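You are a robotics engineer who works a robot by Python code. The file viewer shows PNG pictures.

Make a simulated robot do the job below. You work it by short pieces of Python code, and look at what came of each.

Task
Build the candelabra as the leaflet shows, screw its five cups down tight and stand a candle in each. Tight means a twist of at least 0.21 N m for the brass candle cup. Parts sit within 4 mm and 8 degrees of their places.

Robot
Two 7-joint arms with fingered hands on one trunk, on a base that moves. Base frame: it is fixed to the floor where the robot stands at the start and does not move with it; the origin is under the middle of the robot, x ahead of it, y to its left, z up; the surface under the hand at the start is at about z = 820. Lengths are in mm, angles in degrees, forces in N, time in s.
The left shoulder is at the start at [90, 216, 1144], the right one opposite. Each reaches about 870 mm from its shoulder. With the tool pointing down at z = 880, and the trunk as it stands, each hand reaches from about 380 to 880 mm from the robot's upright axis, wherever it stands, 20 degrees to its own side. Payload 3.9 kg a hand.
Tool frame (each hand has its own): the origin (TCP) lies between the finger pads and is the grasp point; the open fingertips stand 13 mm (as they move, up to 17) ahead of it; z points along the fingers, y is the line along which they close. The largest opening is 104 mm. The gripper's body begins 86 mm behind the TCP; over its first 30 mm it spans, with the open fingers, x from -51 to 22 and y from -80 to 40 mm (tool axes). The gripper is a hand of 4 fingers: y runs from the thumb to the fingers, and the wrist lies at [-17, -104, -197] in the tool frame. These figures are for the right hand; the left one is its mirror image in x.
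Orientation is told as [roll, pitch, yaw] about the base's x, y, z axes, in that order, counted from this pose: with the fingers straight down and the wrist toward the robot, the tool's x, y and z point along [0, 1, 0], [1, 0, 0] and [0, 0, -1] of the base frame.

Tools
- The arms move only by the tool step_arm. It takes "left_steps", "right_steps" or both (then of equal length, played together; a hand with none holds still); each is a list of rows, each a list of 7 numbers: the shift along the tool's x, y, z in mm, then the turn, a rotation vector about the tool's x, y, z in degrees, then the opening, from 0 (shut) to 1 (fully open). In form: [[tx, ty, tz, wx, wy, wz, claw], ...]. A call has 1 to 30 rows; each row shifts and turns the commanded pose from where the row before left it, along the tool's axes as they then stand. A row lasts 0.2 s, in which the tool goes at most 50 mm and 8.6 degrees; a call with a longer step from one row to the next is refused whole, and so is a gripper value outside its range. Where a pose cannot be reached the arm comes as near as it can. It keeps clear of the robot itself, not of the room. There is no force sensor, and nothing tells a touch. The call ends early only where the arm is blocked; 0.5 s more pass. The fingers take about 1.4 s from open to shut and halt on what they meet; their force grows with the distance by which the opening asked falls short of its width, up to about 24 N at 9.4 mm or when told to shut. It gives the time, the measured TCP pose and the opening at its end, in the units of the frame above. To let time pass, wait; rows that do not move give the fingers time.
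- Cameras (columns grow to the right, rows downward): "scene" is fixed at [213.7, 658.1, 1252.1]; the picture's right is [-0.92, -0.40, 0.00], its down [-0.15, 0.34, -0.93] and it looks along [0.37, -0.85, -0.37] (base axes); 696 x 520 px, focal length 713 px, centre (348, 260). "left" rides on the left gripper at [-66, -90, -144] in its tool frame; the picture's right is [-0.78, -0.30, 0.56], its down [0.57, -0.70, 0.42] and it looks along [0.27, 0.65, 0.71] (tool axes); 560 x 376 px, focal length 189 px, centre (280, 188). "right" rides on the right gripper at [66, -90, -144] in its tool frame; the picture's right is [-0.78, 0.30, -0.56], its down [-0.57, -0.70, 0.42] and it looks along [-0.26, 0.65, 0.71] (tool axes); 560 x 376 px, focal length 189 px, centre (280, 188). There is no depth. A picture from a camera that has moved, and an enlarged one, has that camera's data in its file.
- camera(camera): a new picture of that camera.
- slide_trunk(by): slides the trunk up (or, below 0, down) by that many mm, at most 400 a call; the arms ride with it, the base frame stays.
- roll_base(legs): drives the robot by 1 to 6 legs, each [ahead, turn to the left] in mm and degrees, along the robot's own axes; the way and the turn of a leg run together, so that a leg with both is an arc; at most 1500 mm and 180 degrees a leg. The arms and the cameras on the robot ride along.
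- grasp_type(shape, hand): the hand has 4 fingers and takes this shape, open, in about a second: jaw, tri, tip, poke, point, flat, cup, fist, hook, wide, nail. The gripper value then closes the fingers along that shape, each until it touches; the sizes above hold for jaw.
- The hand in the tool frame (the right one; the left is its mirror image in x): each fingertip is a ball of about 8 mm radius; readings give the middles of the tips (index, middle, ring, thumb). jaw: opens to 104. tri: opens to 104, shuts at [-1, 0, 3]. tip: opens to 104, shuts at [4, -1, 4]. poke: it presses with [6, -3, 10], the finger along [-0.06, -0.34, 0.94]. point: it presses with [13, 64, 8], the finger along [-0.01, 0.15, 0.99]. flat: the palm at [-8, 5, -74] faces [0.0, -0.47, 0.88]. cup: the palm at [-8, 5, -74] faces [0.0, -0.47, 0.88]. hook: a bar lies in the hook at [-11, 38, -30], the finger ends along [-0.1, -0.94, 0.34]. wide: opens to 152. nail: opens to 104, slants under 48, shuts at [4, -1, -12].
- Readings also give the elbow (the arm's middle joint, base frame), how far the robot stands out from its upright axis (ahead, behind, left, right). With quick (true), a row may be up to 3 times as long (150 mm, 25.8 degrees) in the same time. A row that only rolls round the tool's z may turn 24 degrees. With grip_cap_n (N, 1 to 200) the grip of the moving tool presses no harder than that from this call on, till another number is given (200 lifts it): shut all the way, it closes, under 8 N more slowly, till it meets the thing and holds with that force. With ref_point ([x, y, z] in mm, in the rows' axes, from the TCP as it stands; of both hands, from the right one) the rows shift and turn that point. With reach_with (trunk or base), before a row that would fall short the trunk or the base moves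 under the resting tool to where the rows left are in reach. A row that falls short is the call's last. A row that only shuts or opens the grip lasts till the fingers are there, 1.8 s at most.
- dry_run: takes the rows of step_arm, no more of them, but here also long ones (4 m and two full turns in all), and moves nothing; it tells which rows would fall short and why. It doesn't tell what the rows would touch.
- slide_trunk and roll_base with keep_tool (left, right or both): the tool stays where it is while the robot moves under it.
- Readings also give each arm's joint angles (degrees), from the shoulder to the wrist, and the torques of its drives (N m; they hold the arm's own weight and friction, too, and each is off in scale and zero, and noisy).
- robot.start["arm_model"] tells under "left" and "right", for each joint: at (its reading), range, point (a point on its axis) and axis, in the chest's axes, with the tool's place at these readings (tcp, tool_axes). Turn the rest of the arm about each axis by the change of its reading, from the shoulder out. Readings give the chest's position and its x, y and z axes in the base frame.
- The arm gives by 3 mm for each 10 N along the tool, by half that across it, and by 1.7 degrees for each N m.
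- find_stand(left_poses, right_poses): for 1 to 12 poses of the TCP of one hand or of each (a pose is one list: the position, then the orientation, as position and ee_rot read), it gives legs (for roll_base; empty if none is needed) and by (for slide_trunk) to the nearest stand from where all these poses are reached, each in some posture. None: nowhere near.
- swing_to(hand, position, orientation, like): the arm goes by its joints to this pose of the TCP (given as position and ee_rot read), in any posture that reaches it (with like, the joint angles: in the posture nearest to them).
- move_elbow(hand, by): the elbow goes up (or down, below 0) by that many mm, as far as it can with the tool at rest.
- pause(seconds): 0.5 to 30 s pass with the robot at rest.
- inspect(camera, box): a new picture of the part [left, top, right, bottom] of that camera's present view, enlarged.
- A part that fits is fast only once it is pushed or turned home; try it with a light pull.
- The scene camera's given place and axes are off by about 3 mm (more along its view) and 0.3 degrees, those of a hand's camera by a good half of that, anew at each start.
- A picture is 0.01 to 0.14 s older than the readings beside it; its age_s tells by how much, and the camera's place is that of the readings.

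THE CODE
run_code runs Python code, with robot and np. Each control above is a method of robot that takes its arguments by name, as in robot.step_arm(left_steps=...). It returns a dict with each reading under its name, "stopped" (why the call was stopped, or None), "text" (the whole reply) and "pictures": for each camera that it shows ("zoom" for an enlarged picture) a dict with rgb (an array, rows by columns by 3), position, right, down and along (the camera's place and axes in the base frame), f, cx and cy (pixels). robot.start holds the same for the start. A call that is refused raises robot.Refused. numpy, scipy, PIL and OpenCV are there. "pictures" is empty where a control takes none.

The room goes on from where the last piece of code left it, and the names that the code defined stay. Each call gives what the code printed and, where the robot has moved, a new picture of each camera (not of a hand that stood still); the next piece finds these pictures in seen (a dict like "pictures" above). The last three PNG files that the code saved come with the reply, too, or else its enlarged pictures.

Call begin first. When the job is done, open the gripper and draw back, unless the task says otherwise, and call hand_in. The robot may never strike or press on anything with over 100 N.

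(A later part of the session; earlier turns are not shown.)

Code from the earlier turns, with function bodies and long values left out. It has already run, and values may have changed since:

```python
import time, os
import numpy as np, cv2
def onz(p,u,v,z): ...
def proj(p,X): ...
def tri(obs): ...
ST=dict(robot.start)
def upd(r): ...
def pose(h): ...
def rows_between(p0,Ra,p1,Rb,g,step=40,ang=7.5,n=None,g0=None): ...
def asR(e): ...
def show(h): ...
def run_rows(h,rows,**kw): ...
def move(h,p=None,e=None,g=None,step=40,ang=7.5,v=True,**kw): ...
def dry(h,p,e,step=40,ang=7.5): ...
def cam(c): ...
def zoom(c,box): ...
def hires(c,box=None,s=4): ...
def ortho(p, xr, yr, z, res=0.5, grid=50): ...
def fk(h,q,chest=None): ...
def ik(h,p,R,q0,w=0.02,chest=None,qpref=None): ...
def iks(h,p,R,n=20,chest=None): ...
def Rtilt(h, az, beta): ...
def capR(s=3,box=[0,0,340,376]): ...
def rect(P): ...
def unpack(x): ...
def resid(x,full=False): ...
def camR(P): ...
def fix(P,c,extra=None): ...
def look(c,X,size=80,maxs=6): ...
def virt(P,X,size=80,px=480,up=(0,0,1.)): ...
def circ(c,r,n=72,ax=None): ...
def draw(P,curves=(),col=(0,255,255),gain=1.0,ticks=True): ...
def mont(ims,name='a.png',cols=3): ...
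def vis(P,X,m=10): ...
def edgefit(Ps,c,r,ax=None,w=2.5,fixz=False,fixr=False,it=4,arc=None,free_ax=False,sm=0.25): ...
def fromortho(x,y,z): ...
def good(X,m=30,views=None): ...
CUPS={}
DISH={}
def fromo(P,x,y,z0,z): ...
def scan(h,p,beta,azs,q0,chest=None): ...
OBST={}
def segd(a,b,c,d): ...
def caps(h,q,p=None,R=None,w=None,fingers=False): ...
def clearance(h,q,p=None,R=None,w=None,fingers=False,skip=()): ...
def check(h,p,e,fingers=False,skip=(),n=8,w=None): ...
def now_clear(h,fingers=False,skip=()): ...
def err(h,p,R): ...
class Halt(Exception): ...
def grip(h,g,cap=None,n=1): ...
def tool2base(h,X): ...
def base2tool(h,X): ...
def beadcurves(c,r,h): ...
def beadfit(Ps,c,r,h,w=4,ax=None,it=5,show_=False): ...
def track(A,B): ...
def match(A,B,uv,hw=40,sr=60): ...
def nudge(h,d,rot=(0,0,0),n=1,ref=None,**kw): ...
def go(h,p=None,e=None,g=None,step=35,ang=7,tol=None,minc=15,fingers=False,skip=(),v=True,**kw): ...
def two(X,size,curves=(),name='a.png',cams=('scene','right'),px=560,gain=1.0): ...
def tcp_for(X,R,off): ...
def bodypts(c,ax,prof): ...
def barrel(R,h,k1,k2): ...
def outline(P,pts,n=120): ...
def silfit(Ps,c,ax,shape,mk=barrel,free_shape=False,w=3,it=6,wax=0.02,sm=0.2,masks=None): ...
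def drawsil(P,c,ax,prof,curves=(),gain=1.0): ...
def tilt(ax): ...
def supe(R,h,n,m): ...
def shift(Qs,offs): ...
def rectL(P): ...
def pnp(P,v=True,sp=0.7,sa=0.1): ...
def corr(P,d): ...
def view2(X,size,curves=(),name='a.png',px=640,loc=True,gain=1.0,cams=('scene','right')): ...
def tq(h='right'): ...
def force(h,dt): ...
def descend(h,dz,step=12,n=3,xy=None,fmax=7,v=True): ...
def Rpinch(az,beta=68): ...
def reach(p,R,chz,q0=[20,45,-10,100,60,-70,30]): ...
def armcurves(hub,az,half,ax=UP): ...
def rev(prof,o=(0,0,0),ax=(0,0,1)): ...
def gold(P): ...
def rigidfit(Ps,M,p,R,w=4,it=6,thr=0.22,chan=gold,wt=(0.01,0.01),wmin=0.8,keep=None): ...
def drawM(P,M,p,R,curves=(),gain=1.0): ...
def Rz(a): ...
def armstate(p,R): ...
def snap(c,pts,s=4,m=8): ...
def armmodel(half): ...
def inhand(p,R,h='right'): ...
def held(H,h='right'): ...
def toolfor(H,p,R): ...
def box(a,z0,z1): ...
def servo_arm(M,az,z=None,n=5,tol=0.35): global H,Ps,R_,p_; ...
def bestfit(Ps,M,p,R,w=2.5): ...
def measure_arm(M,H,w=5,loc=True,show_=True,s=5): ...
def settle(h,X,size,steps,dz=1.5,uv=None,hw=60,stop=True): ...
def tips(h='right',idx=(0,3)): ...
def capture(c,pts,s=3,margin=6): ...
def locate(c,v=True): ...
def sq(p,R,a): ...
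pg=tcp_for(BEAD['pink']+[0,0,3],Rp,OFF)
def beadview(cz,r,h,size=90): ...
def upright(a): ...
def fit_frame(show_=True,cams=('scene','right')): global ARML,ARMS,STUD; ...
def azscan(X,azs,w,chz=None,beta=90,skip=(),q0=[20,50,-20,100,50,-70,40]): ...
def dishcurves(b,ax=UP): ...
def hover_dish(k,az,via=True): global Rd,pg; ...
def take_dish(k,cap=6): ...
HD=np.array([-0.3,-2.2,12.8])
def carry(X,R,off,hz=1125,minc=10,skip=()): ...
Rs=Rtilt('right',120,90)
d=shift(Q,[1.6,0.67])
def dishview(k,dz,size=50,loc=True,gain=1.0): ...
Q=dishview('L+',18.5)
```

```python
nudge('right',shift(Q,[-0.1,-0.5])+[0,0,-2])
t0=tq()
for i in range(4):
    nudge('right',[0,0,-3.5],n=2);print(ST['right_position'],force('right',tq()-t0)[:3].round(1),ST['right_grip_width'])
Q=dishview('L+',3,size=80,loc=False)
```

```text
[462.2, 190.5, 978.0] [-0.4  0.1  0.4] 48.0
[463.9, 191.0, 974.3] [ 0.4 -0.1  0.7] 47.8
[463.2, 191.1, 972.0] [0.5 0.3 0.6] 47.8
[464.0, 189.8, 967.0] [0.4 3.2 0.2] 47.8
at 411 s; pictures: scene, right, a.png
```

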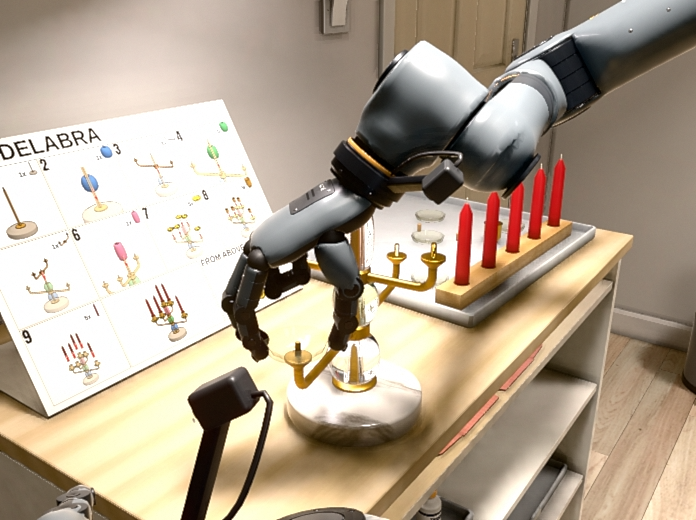

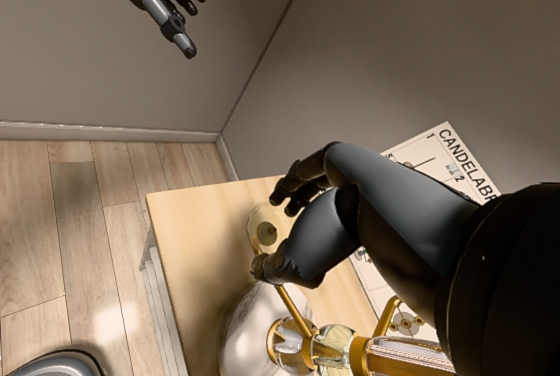

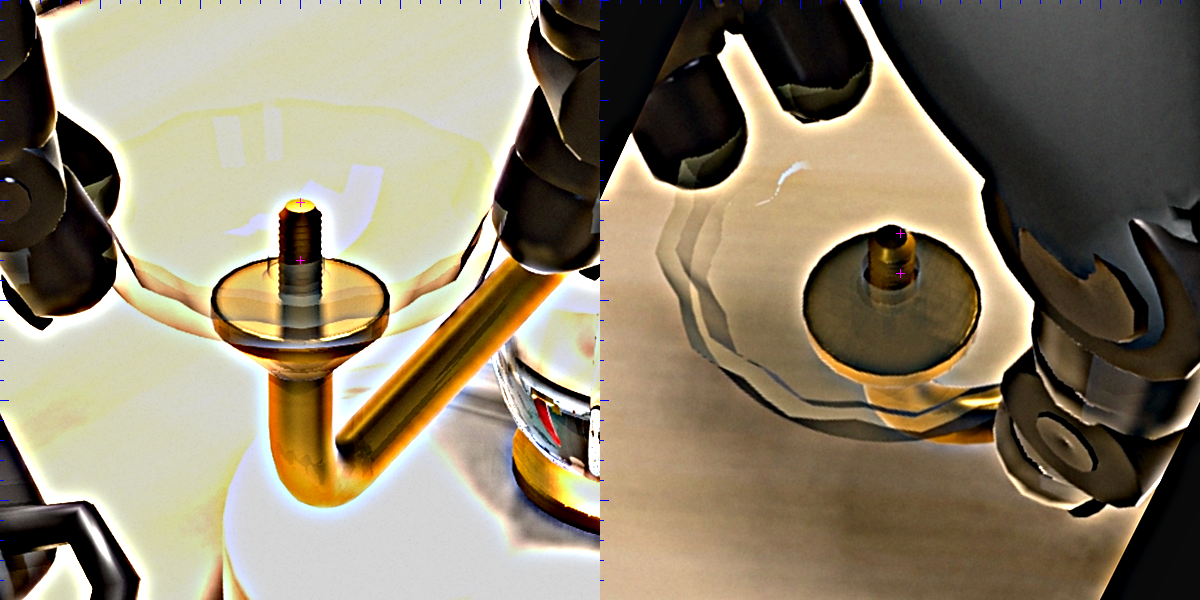

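```python
for i in range(2):
    nudge('right',[0,0,-1.5]);print(ST['right_position'],force('right',tq()-t0)[:3].round(1),ST['right_grip_width'])
def release_dish(k):
    grip('right',0.58);grip('right',0.68)
    nudge('right',[0,0,30],n=4)
    b=STUD[k];Qs=[virt(look(c,b+[0,0,4],90),b+[0,0,4],80,450) for c in('scene','right')]
    mont([draw(q,dishcurves(b)) for q in Qs],'b.png')
    go('right',np.r_[pose('right')[0][:2],1125],fingers=True,minc=5,v=False)
release_dish('L+')
Q=hover_dish('d2',140)
```

```text
[464.3, 189.6, 966.8] [ 0.5 -0.6  0.9] 47.8
[464.1, 190.4, 964.6] [ 0.8 -0.1  0.8] 47.8
width 59.6 [[8.7, 38.2, 4.4], [-10.9, 38.2, 4.1], [-30.0, -7.1, -54.8], [-0.1, -38.7, 2.6]]
width 69.5 [[11.4, 41.9, 4.0], [-11.2, 43.0, 4.1], [-30.3, -7.0, -54.4], [-0.3, -44.3, 2.9]]
right [ 540.8 -458.4 1124.3] err [ 4.6 -0.2  0.3] [-0.   0.1  0.2] w 71.3 q [ 18  74   5  91 100 -84 -41] clear 187 thumb cand3
right [ 545.8 -458.7  876.5] err [-0.4  0.1 -0.2] [ 0.1 -0.1  0.3] w 71.3 q [ 14  57 -10  76  89 -66 -59] clear 55 cam cand3
at 424 s; pictures: scene, right, b.png, a.png
```

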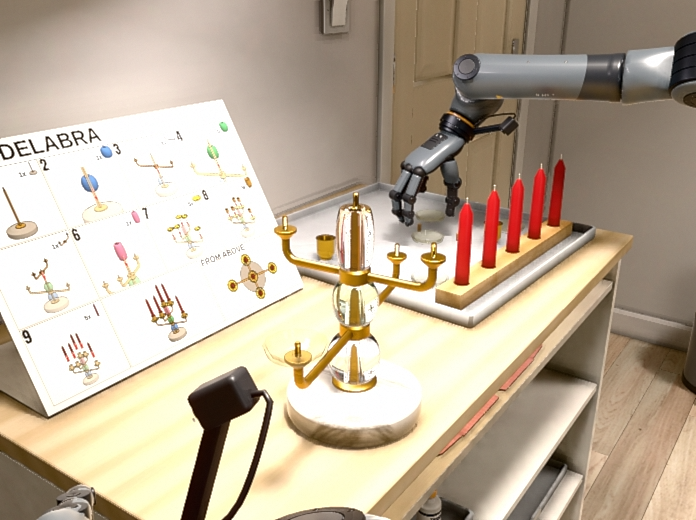

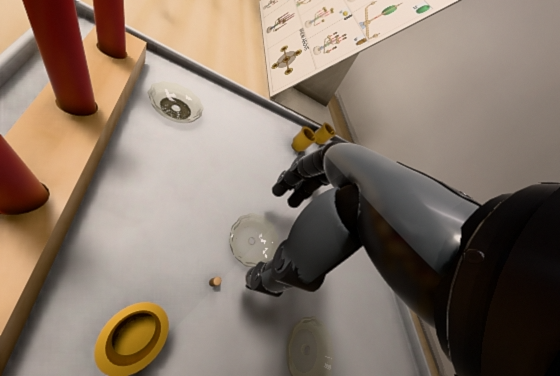

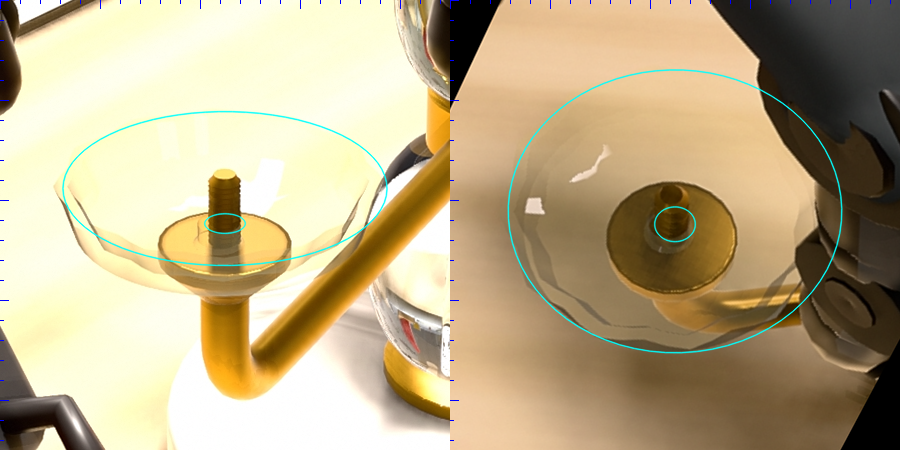

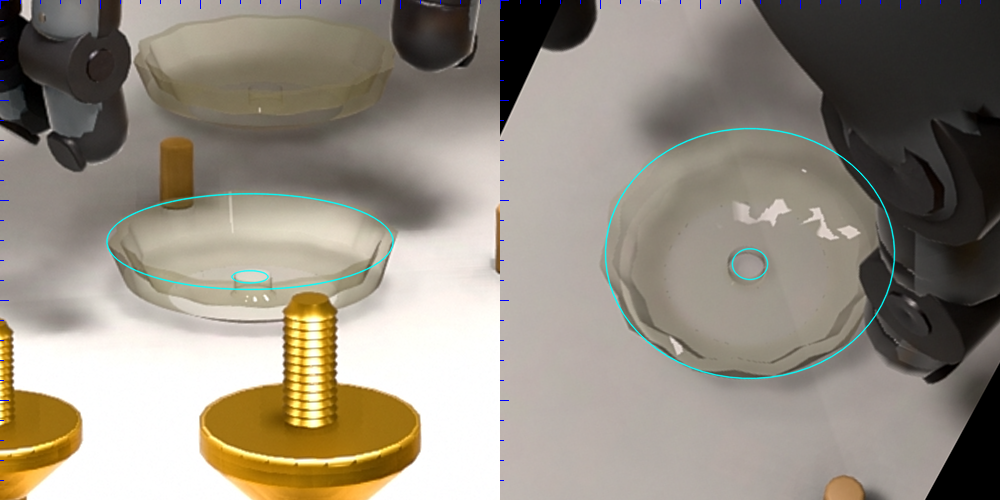

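```python
take_dish('d2')
os.replace('a.png','c.png')
HD=np.array([-0.3,-1.5,13.0])
Rs=Rtilt('right',112,90)
carry(STUD['L-']+[0,0,19.5],Rs,HD)
Q=dishview('L-',19.5,size=66)
```

```text
right [ 544.9 -458.7  841.8] [-0.1 -0.3 50.1] w 71.3 q [ 14.8  53.3 -11.2  70.7  88.5 -64.3 -64.5] elb [ 166.7 -446.1 1125. ] t 426.9
width 60.5 [[9.9, 38.1, 3.8], [-11.1, 38.2, 4.0], [-29.9, -7.0, -55.9], [0.1, -37.4, 2.7]]
width 49.6 [[9.9, 32.6, 3.7], [-10.8, 32.1, 4.5], [-30.0, -7.0, -60.3], [0.7, -33.9, 2.9]]
48.9 [[10.2, 31.9, 3.6], [-11.4, 30.9, 4.4], [-30.9, -5.6, -63.9], [0.7, -33.9, 2.9]]
right [468. -69. 985.] err [-0.1 -0.7  0.6] [0. 0. 0.] w 49.3 q [ 30  55 -56 134  24 -73  57] clear 16 thumb L-1
pnp 141 [ 0.45 -0.97  1.41 -0.05 -0.01  0.01] res 0.02 sd [0.07 0.16 0.15 0.01 0.02 0.02]
at 440 s; pictures: scene, right, c.png, a.png
```

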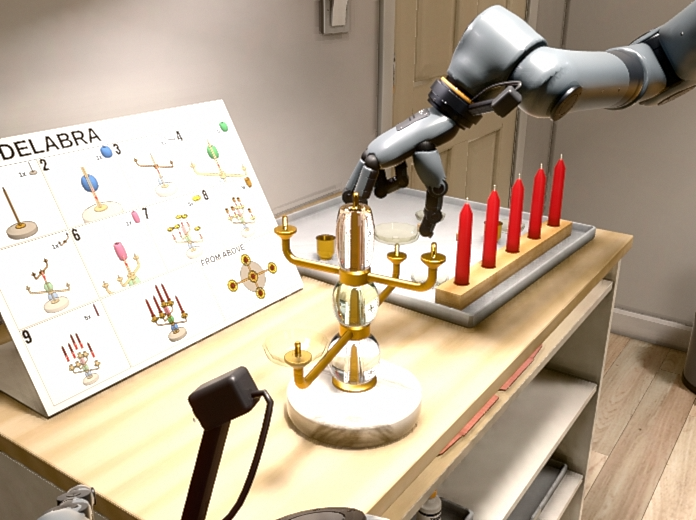

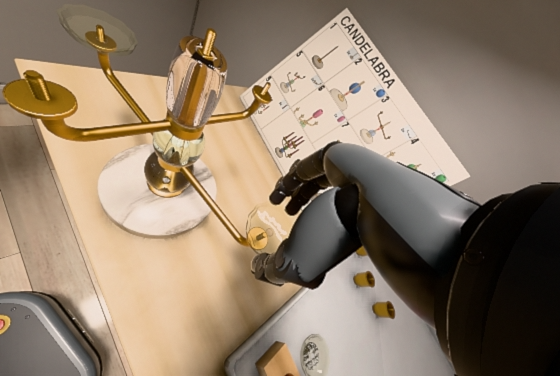

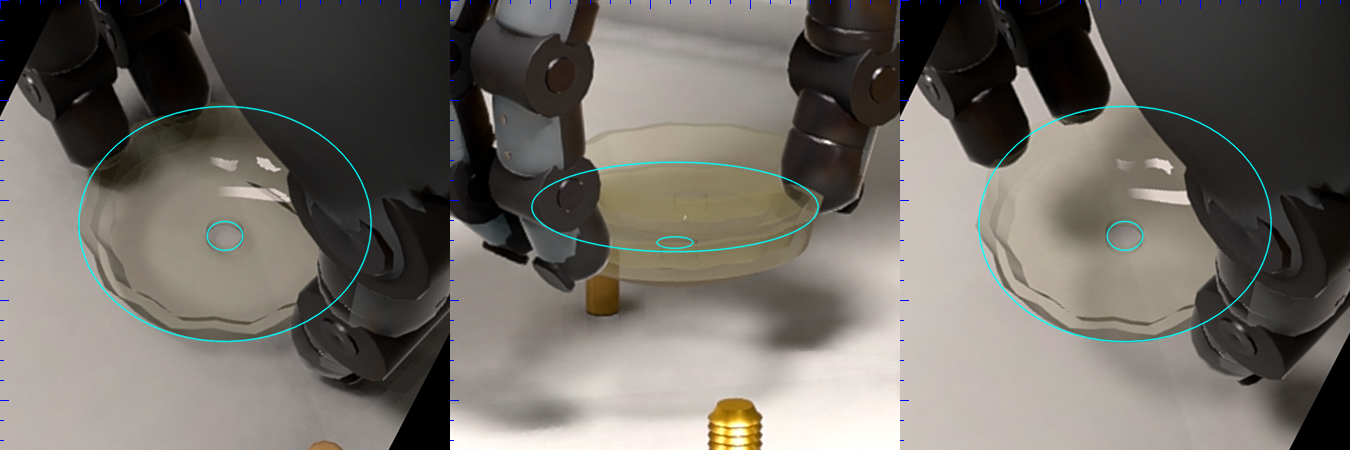

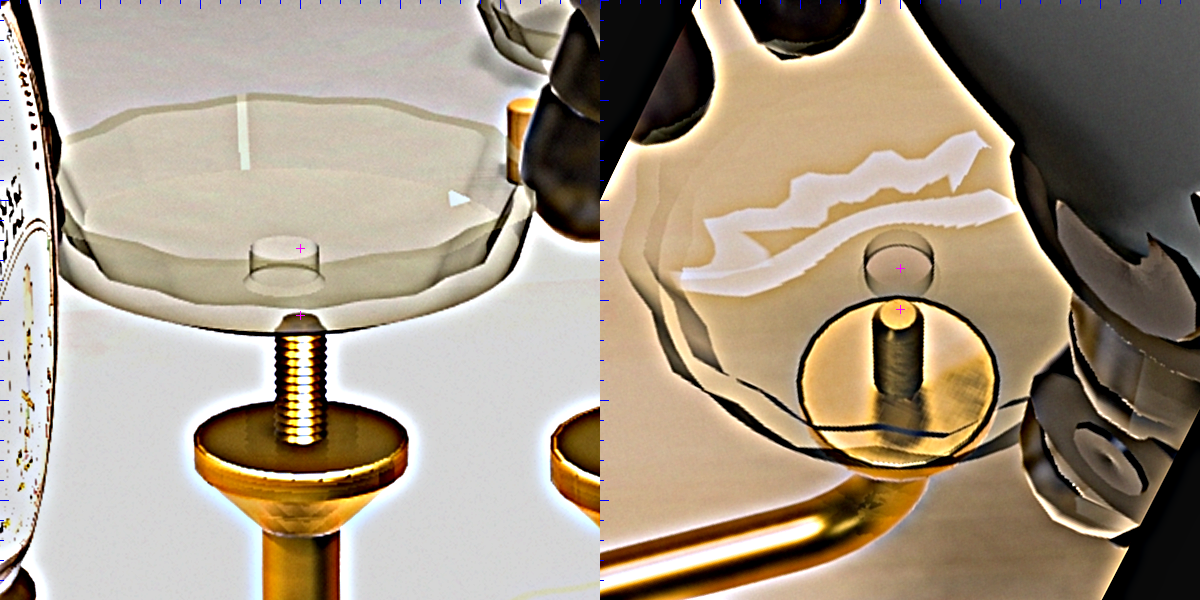

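```python
nudge('right',0.9*shift(Q,[1.76,0])+[0,0,-1]);Q=dishview('L-',17.5,loc=False)
```

```text
at 441 s; pictures: scene, a.png
```

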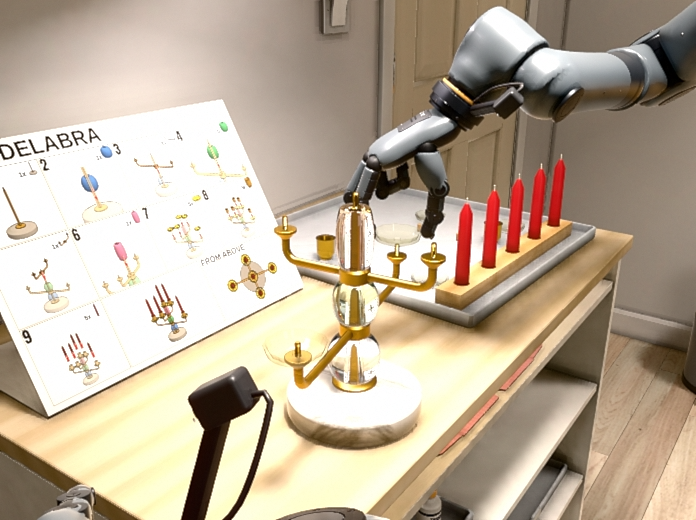

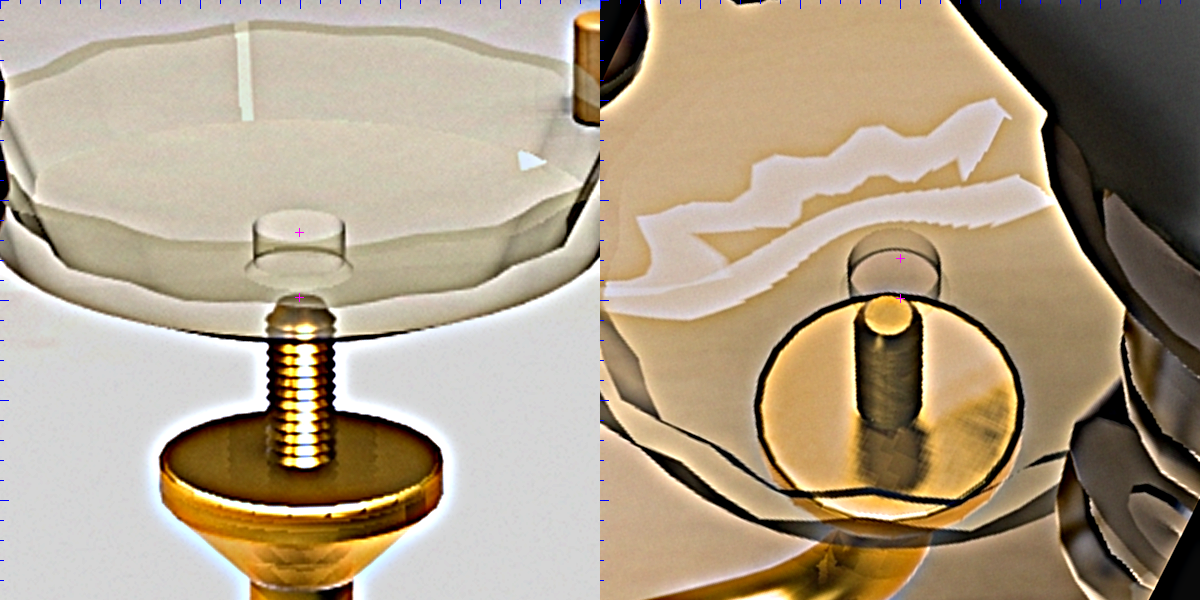

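```python
def put_dish(k,gap,trim=(0,0)):
    t0=tq();nudge('right',shift(Q,trim)+[0,0,-1.5]);rest=gap-1.5+0.3;n=int(np.ceil(rest/3.5))
    for i in range(n):
        nudge('right',[0,0,-rest/n],n=2);F=force('right',tq()-t0)[:3];print(ST['right_position'],F.round(1),ST['right_grip_width'])
        if F[2]>4 and i<n-1: raise Halt('force')
    dishview(k,1,size=70,loc=False);os.replace('a.png','c.png')
put_dish('L-',17.2,(0.1,-0.4))
```

```text
[466.2, -68.1, 979.7] [-0.9  0.1  0.3] 49.3
[465.2, -69.1, 977.6] [-1.9 -2.5 -0.4] 49.3
[465.3, -69.4, 973.6] [-0.  -0.1  0.7] 49.3
[465.0, -68.2, 971.1] [-0.1 -0.7 -0.3] 49.3
[464.2, -69.4, 968.1] [ 0.  -0.9  1.2] 49.3
at 445 s; pictures: scene, right, c.png
```

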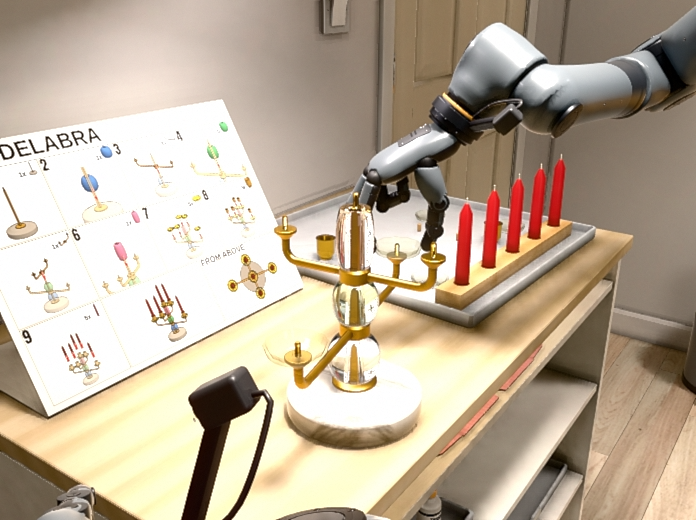

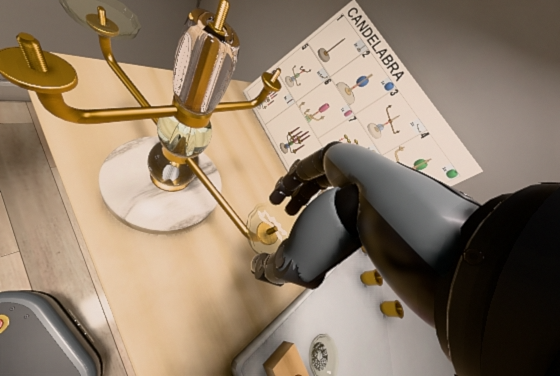

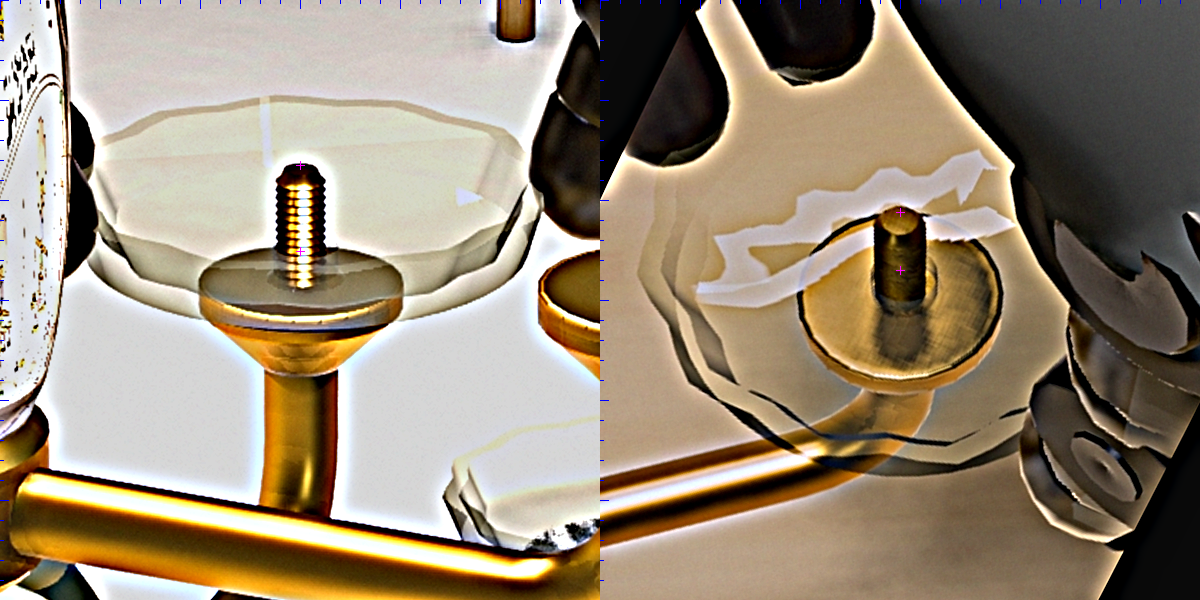

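```python
nudge('right',[0.5,0,-0.7])
release_dish('L-')
Q=hover_dish('d3',70)
```

```text
width 59.7 [[9.9, 37.6, 3.8], [-10.8, 36.5, 3.3], [-29.6, -6.1, -55.0], [0.0, -39.4, 2.9]]
width 68.6 [[10.9, 42.2, 4.0], [-11.1, 43.2, 3.5], [-29.8, -7.1, -53.9], [-0.2, -43.7, 2.9]]
right [ 576.6 -573.7 1123.9] err [ 0.2 -1.1 -0.3] [-0.3 -0.5  0. ] w 70.7 q [ 14  80  -3  92  65 -68  28] clear 215 thumb cand3
right [ 577.  -574.4  875.7] err [-0.2 -0.4  0.6] [ 0.2  0.2 -0.1] w 70.7 q [ 10  60 -18  76  45 -43  28] clear 68 fore cand4
at 456 s; pictures: scene, right, b.png, a.png
```

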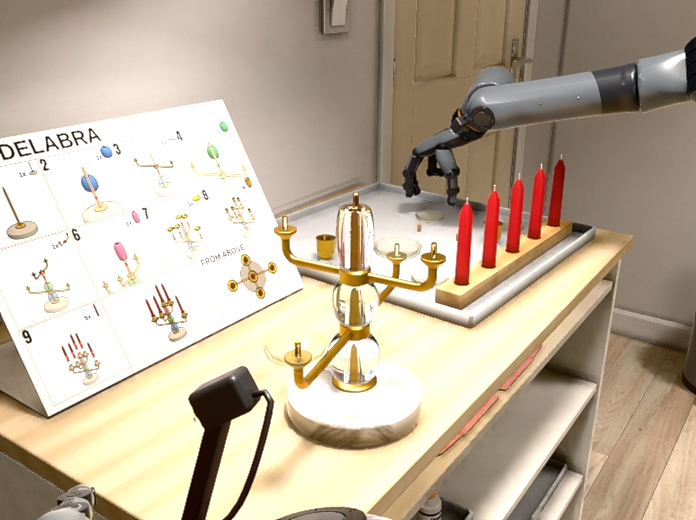

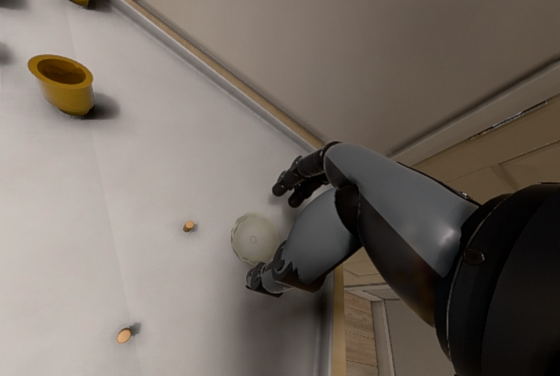

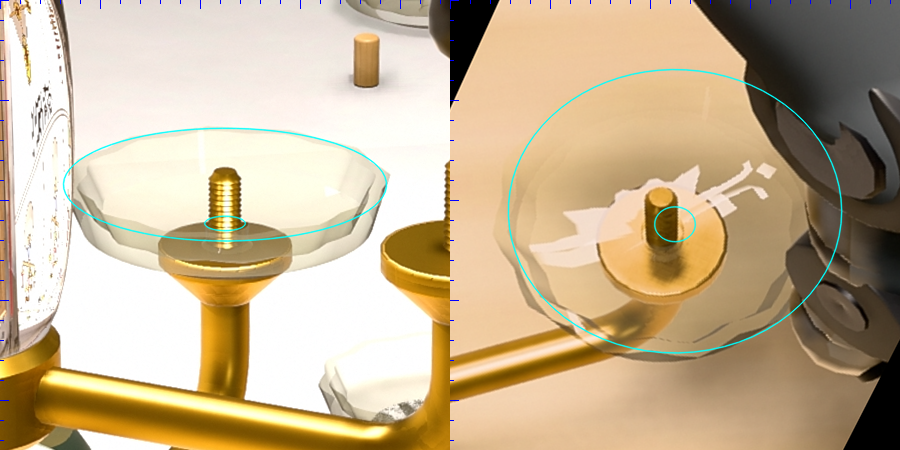

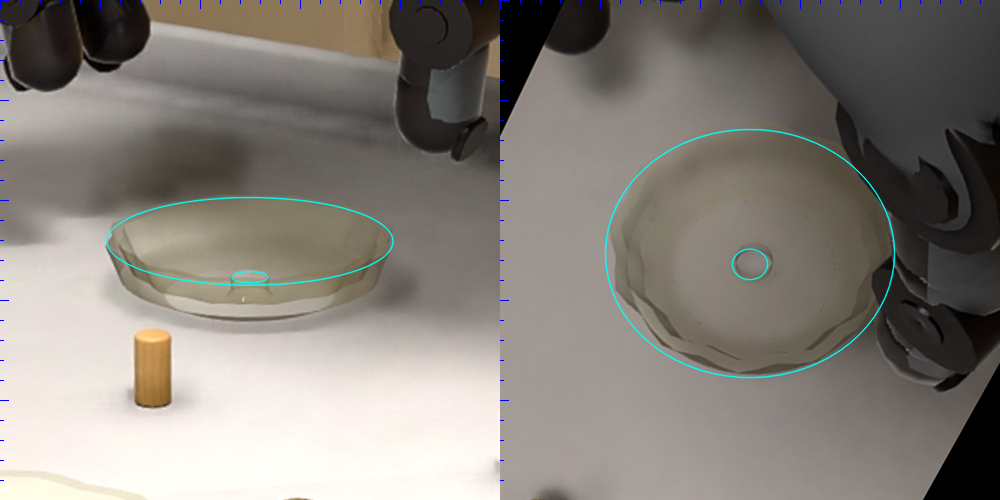

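```python
take_dish('d3')
os.replace('a.png','c.png')
HD=np.array([-0.3,-1.8,13.3])
Rs=Rtilt('right',128,90)
STUD['S+']=np.array([544.9,53.2,1013.5])
carry(STUD['S+']+[0,0,20],Rs,HD)
Q=dishview('S+',20,size=66)
```

```text
right [ 576.5 -573.6  841. ] [  0.   -0.1 -20. ] w 70.7 q [ 11.4  56.2 -19.6  70.8  43.6 -39.7  26.9] elb [ 148.2 -454.5 1126.3] t 458.9
width 59.5 [[10.5, 38.1, 3.8], [-10.3, 38.2, 3.7], [-29.8, -7.1, -53.9], [0.2, -38.0, 2.8]]
width 49.7 [[9.4, 31.5, 3.8], [-11.4, 32.2, 4.4], [-29.8, -7.5, -59.2], [-0.9, -33.9, 3.4]]
49.5 [[9.4, 31.5, 3.8], [-11.4, 32.2, 4.4], [-29.8, -4.9, -63.6], [-1.2, -34.3, 3.4]]
right [ 545.3   54.4 1046.4] err [0.8 0.1 0.4] [ 0.3 -0.   0.2] w 49.2 q [ 52  34 -56 112  41 -74  41] clear 17 thumb S-1
pnp 73 [-0.52 -0.35  0.41 -0.06 -0.01 -0.02] res 0.03 sd [0.12 0.23 0.23 0.02 0.03 0.02]
at 472 s; pictures: scene, right, c.png, a.png
```

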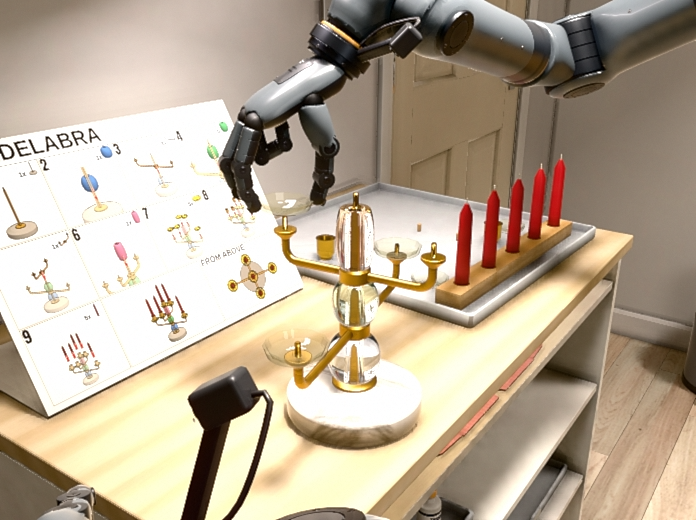

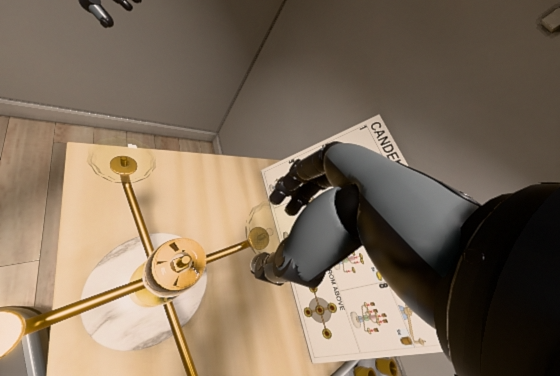

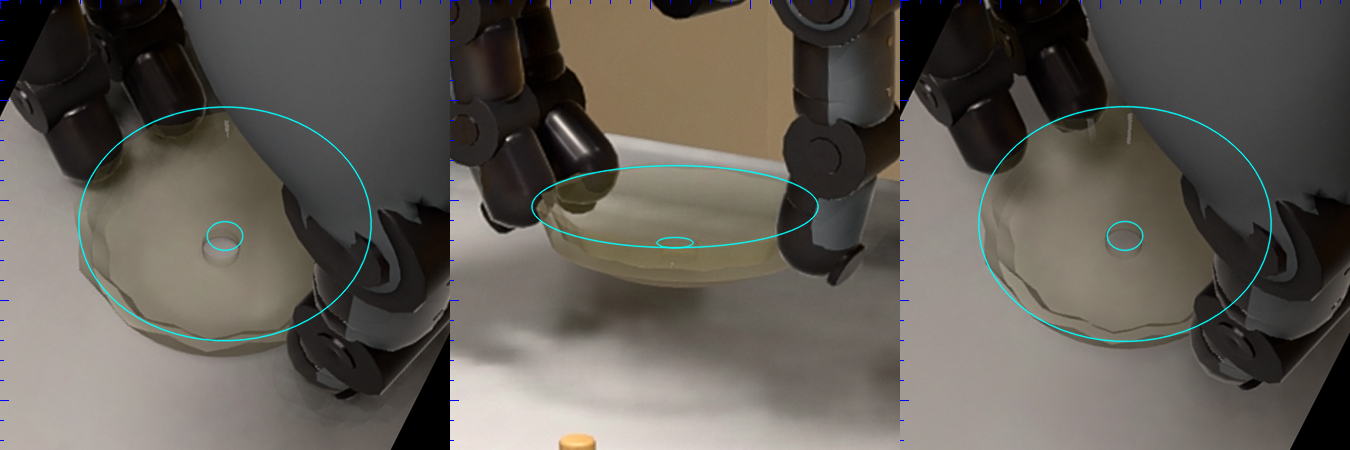

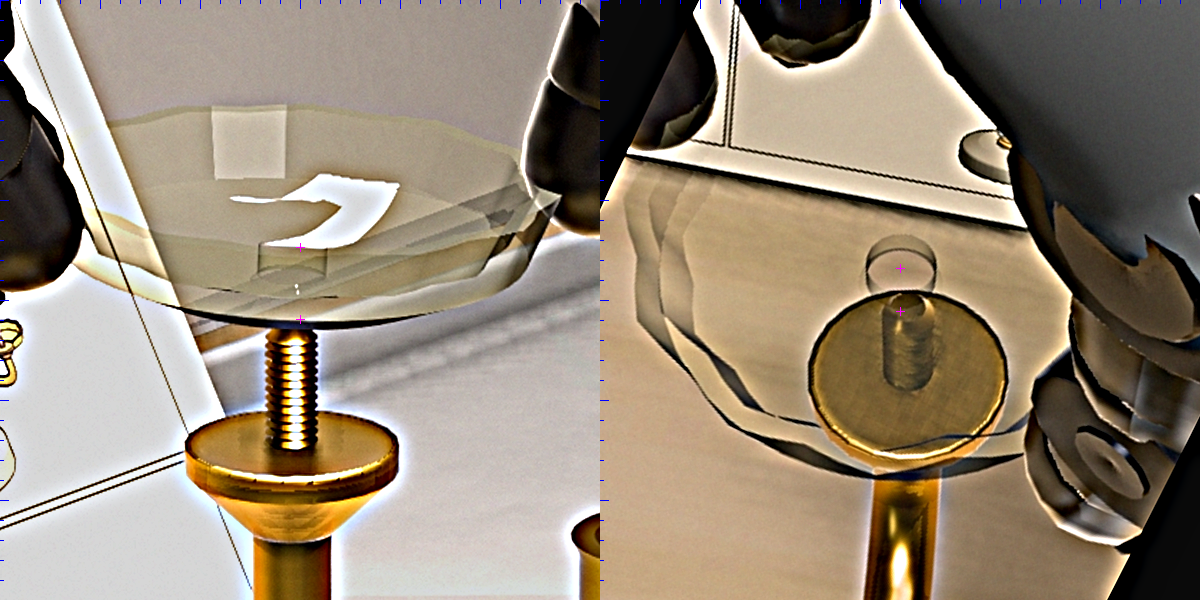

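```python
STUD['S+']=tri([(Q[0],292,447),(Q[1],308,372)])[0];print(STUD['S+'])
nudge('right',shift(Q,[0,0.7])+[0,0,-2]);Q=dishview('S+',17.5,loc=False);os.replace('a.png','b.png')
put_dish('S+',17.6)
```

```text
[ 546.47   52.25 1012.87]
[546.3, 55.3, 1039.6] [-1.7 -1.5 -1. ] 49.2
[545.6, 52.2, 1036.6] [-0.7 -0.4 -0. ] 49.2
[545.7, 54.8, 1032.7] [-0.3 -0.7  0.5] 49.2
[544.5, 53.6, 1031.0] [-0.5 -0.2  1. ] 49.2
[544.4, 53.7, 1028.8] [ 1.1 -0.1  0.6] 49.4
at 477 s; pictures: scene, right, b.png, c.png
```

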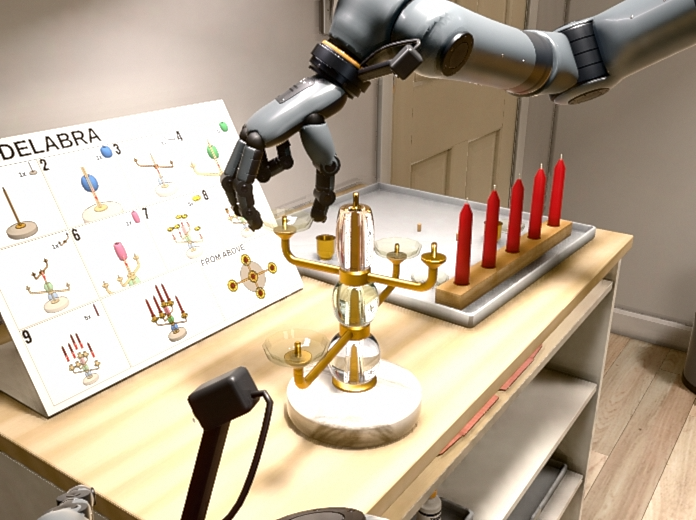

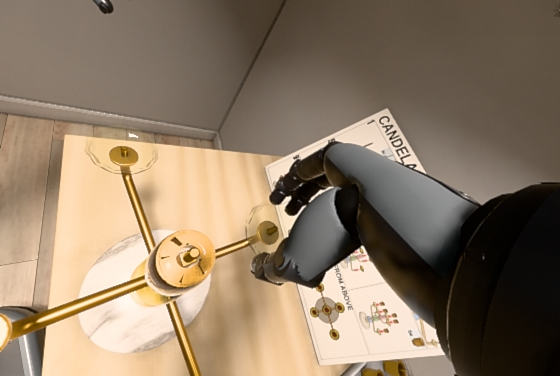

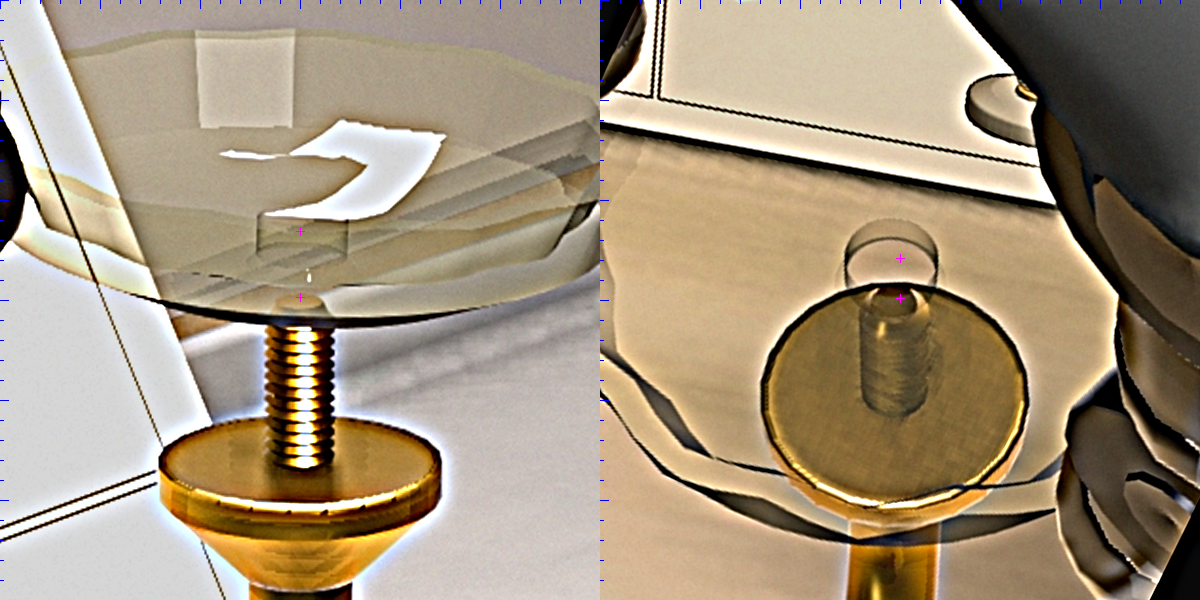

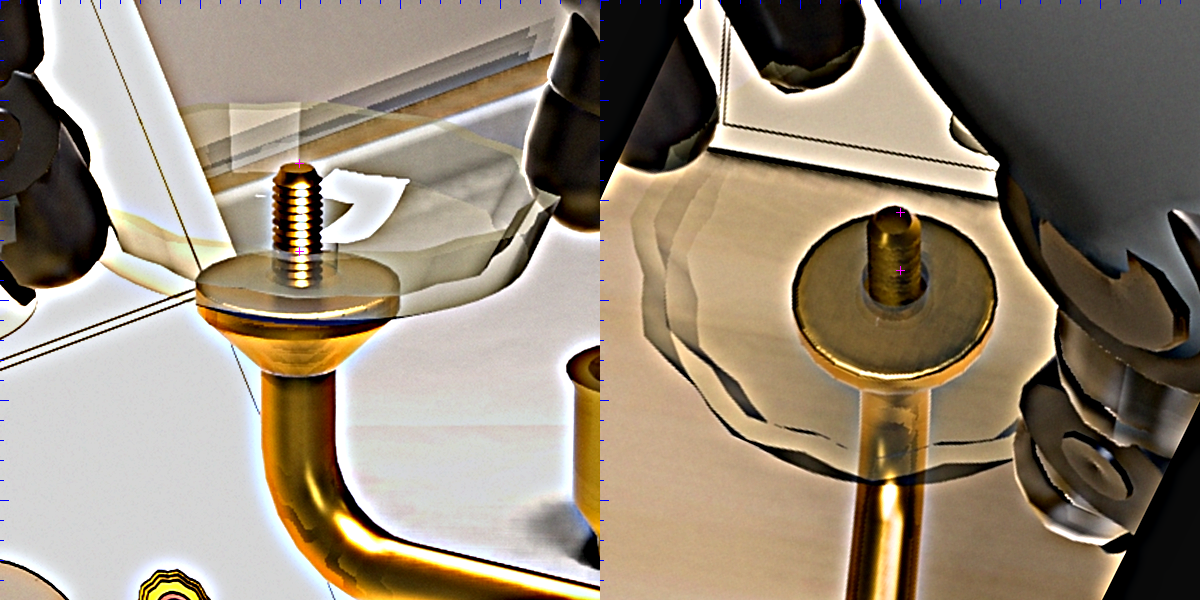

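```python
nudge('right',[0.4,0,-1.0])
release_dish('S+')
for k,c_ in CUPS.items(): OBST[k]=(c_-[0,0,25],c_-[0,0,8],17.5)
print(azscan([429.4,-574.4,837],[135,140,145,150,160,175,190],66))
print(azscan([487.4,-284.5,837],[175,180,190,200,210],66))
```

```text
width 60.1 [[10.3, 36.6, 3.4], [-11.0, 37.2, 3.7], [-29.8, -6.6, -56.2], [-0.2, -38.3, 3.3]]
width 70.5 [[10.7, 42.8, 4.4], [-10.9, 43.0, 4.4], [-29.7, -6.9, -54.5], [-1.1, -43.7, 3.2]]
135:ok m42 c7(index) | 140:ok m38 c4(index) | 145:ok m35 c1(index) | 150:ok m32 c-1(index) | 160:ok m26 c-1(index) | 175:ok m19 c-2(middle) | 190:ok m14 c-1(middle)
175:ok m43 c9(cam) | 180:ok m39 c16(cam) | 190:ok m33 c17(index2) | 200:ok m27 c9(index2) | 210:ok m22 c-0(index)
at 482 s; pictures: scene, right, b.png
```

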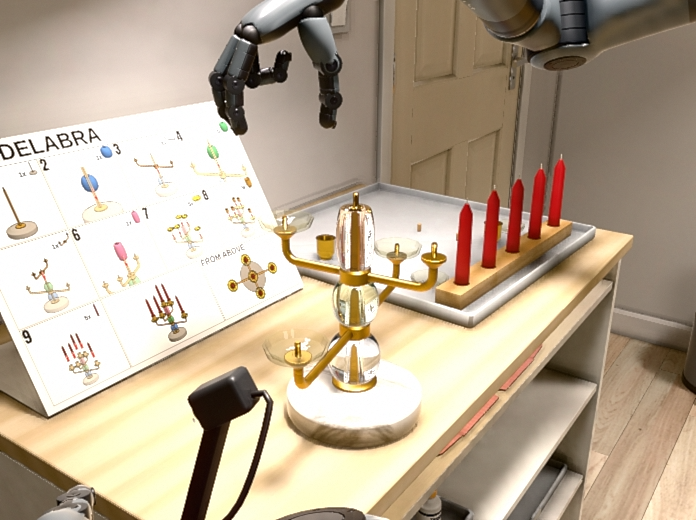

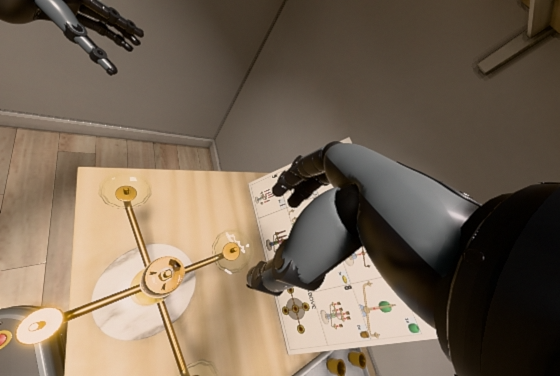

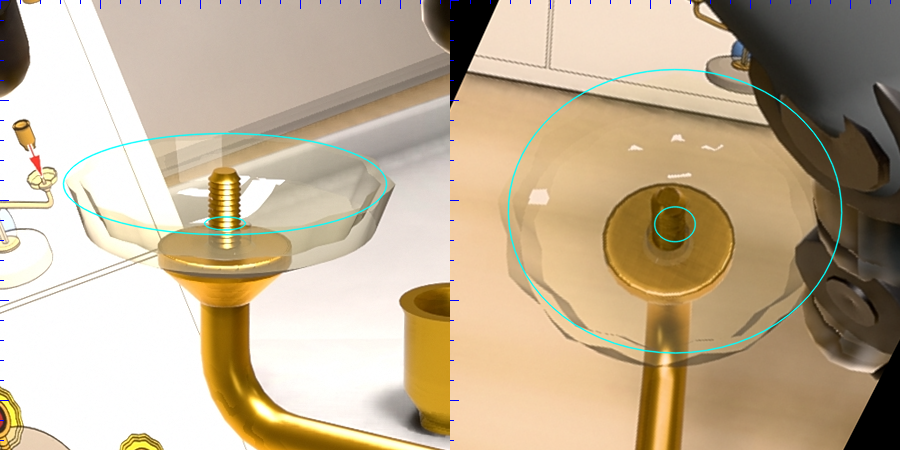

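```python
def hover_dish(k,az,g=0.69,minc=8):
    global Rd,pg
    X=np.r_[DISH[k][:2],837.2];Rd=Rtilt('right',az,90);pg=tcp_for(X,Rd,[-0.4,0,4.1])
    go('right',np.r_[pg[:2],max(1090,pose('right')[0][2])],Rd,g=g,fingers=True,minc=minc)
    go('right',pg+[0,0,70],Rd,step=25,tol=1.2,fingers=True,minc=minc,v=False)
    go('right',pg+[0,0,35],Rd,step=12,tol=0.9,fingers=True,minc=minc)
    b=np.r_[X[:2],827]
    return two(b+[0,0,10],100,dishcurves(b),'a.png',px=500)
def take_dish(k,cap=6,minc=8):
    go('right',pg+[0,0,10],Rd,step=7,tol=0.7,fingers=True,minc=minc,v=False)
    d=pg-pose('right')[0];nudge('right',[0.4*d[0],0.4*d[1],-10+0.5*(d[2]+10)],n=3);show('right')
    grip('right',0.59,cap=5);grip('right',0,cap=cap,n=2)
    b=np.r_[DISH[k][:2],827]
    A=virt(look('right',b+[0,0,8],100),b+[0,0,8],90,450)
    nudge('right',[0,0,30],n=6);print(ST['right_grip_width'],ST['right_fingertips'])
    b2=tool2base('right',[-0.4,0,4.1+10.2])
    Qs=[virt(look(c,b2+[0,0,8],100),b2+[0,0,8],90,450) for c in('scene','right')]
    mont([draw(A,dishcurves(b))]+[draw(q,dishcurves(b2)) for q in Qs],'c.png')
go('right',[500,-300,1130],Rtilt('right',135,90))
Q=hover_dish('d5',138,g=0.63,minc=3)
```

```text
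right [ 499.7 -298.  1127.5] err [ 0.3 -2.   2.5] [-0.4  0.3  0.3] w 71.0 q [  7  78   6 125  92 -70  -8] clear 219 palm cand0
right [ 427.9 -573.3 1133. ] err [ 1.2 -0.8 -5.5] [ 0.5 -0.3 -0.2] w 65.7 q [ -8  74  34  88 104 -95 -53] clear 152 thumb cand4
right [ 428.2 -572.4  876.5] err [ 0.9 -1.7 -0.2] [-0.2  0.1  0.3] w 65.7 q [ -5  57  13  75  92 -76 -74] clear 12 index c5
at 491 s; pictures: scene, right, a.png
```

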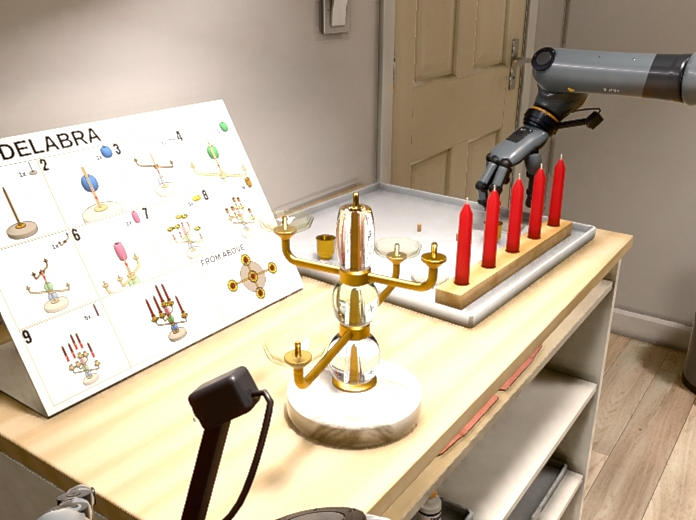

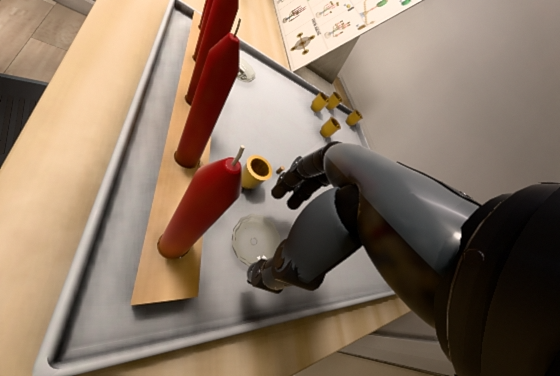

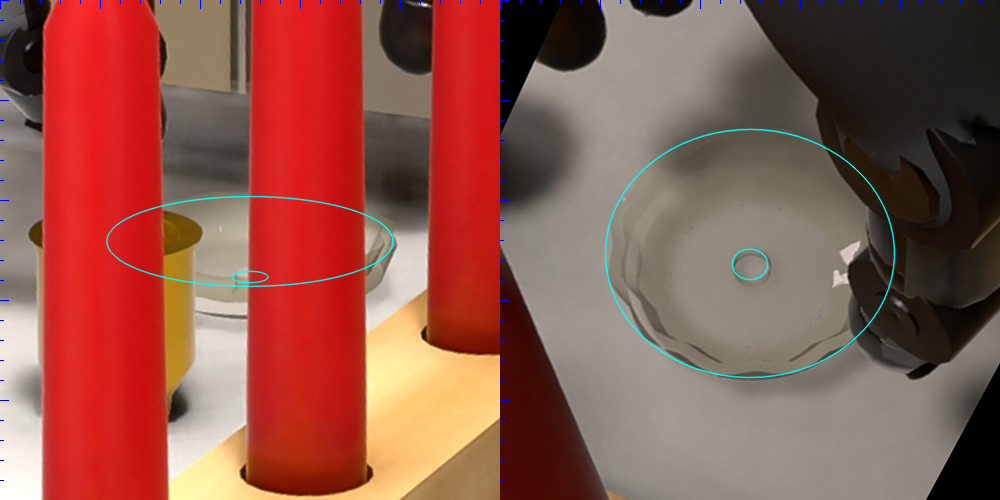

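```python
pg=pg+[-0.4,-0.4,0]
take_dish('d5',minc=2)
STUD['S-']=np.array([383.6,66.9,1013.2])
Rs=Rtilt('right',135,90)
carry(STUD['S-']+[0,0,20],Rs,HD)
Q=dishview('S-',20,size=66)
```

```text
right [ 427.5 -575.7  839.3] [ 0.   0.4 48.2] w 65.7 q [ -1.3  54.8  10.2  68.8  90.3 -74.8 -78.4] elb [  92.6 -464.3 1125.7] t 494.5
width 61.1 [[9.9, 38.9, 4.4], [-11.2, 38.5, 3.8], [-29.7, -6.9, -54.5], [0.2, -39.6, 3.0]]
width 49.1 [[10.5, 31.0, 4.3], [-10.9, 32.9, 4.6], [-29.5, -7.2, -60.1], [-0.4, -34.9, 3.1]]
49.4 [[10.3, 32.0, 5.0], [-10.9, 32.9, 4.6], [-29.7, -5.0, -63.9], [-0.4, -34.9, 3.1]]
Traceback (most recent call last):
  File "code98", line 6, in <module>
    carry(STUD['S-']+[0,0,20],Rs,HD)
    ~~~~~^^^^^^^^^^^^^^^^^^^^^^^^^^^
  File "code86", line 7, in carry
    go('right',np.r_[p[:2],max(hz,p[2]+15)],R,step=30,fingers=True,minc=minc,skip=skip,v=False)
    ~~^^^^^^^^^^^^^^^^^^^^^^^^^^^^^^^^^^^^^^^^^^^^^^^^^^^^^^^^^^^^^^^^^^^^^^^^^^^^^^^^^^^^^^^^^
Halt: right hand would fall short: row 13, 14, 15, 16, 17, 18, 19, 20 (row 13: joint 1, 4 at its end (1 is at the shoulder); short by 27.0 mm and 0.0 degrees; another posture of the arm reaches the last pose; with reach_with the robot looks for a place from which the rows are in reach)
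right fingertips at the last pose, as now bent (base frame): [[404.0, 98.0, 1126.0], [419.0, 84.0, 1126.0], [407.0, 45.0, 1193.0], [365.0, 44.0, 1126.0]]
at 501 s; pictures: scene, right, c.png
```

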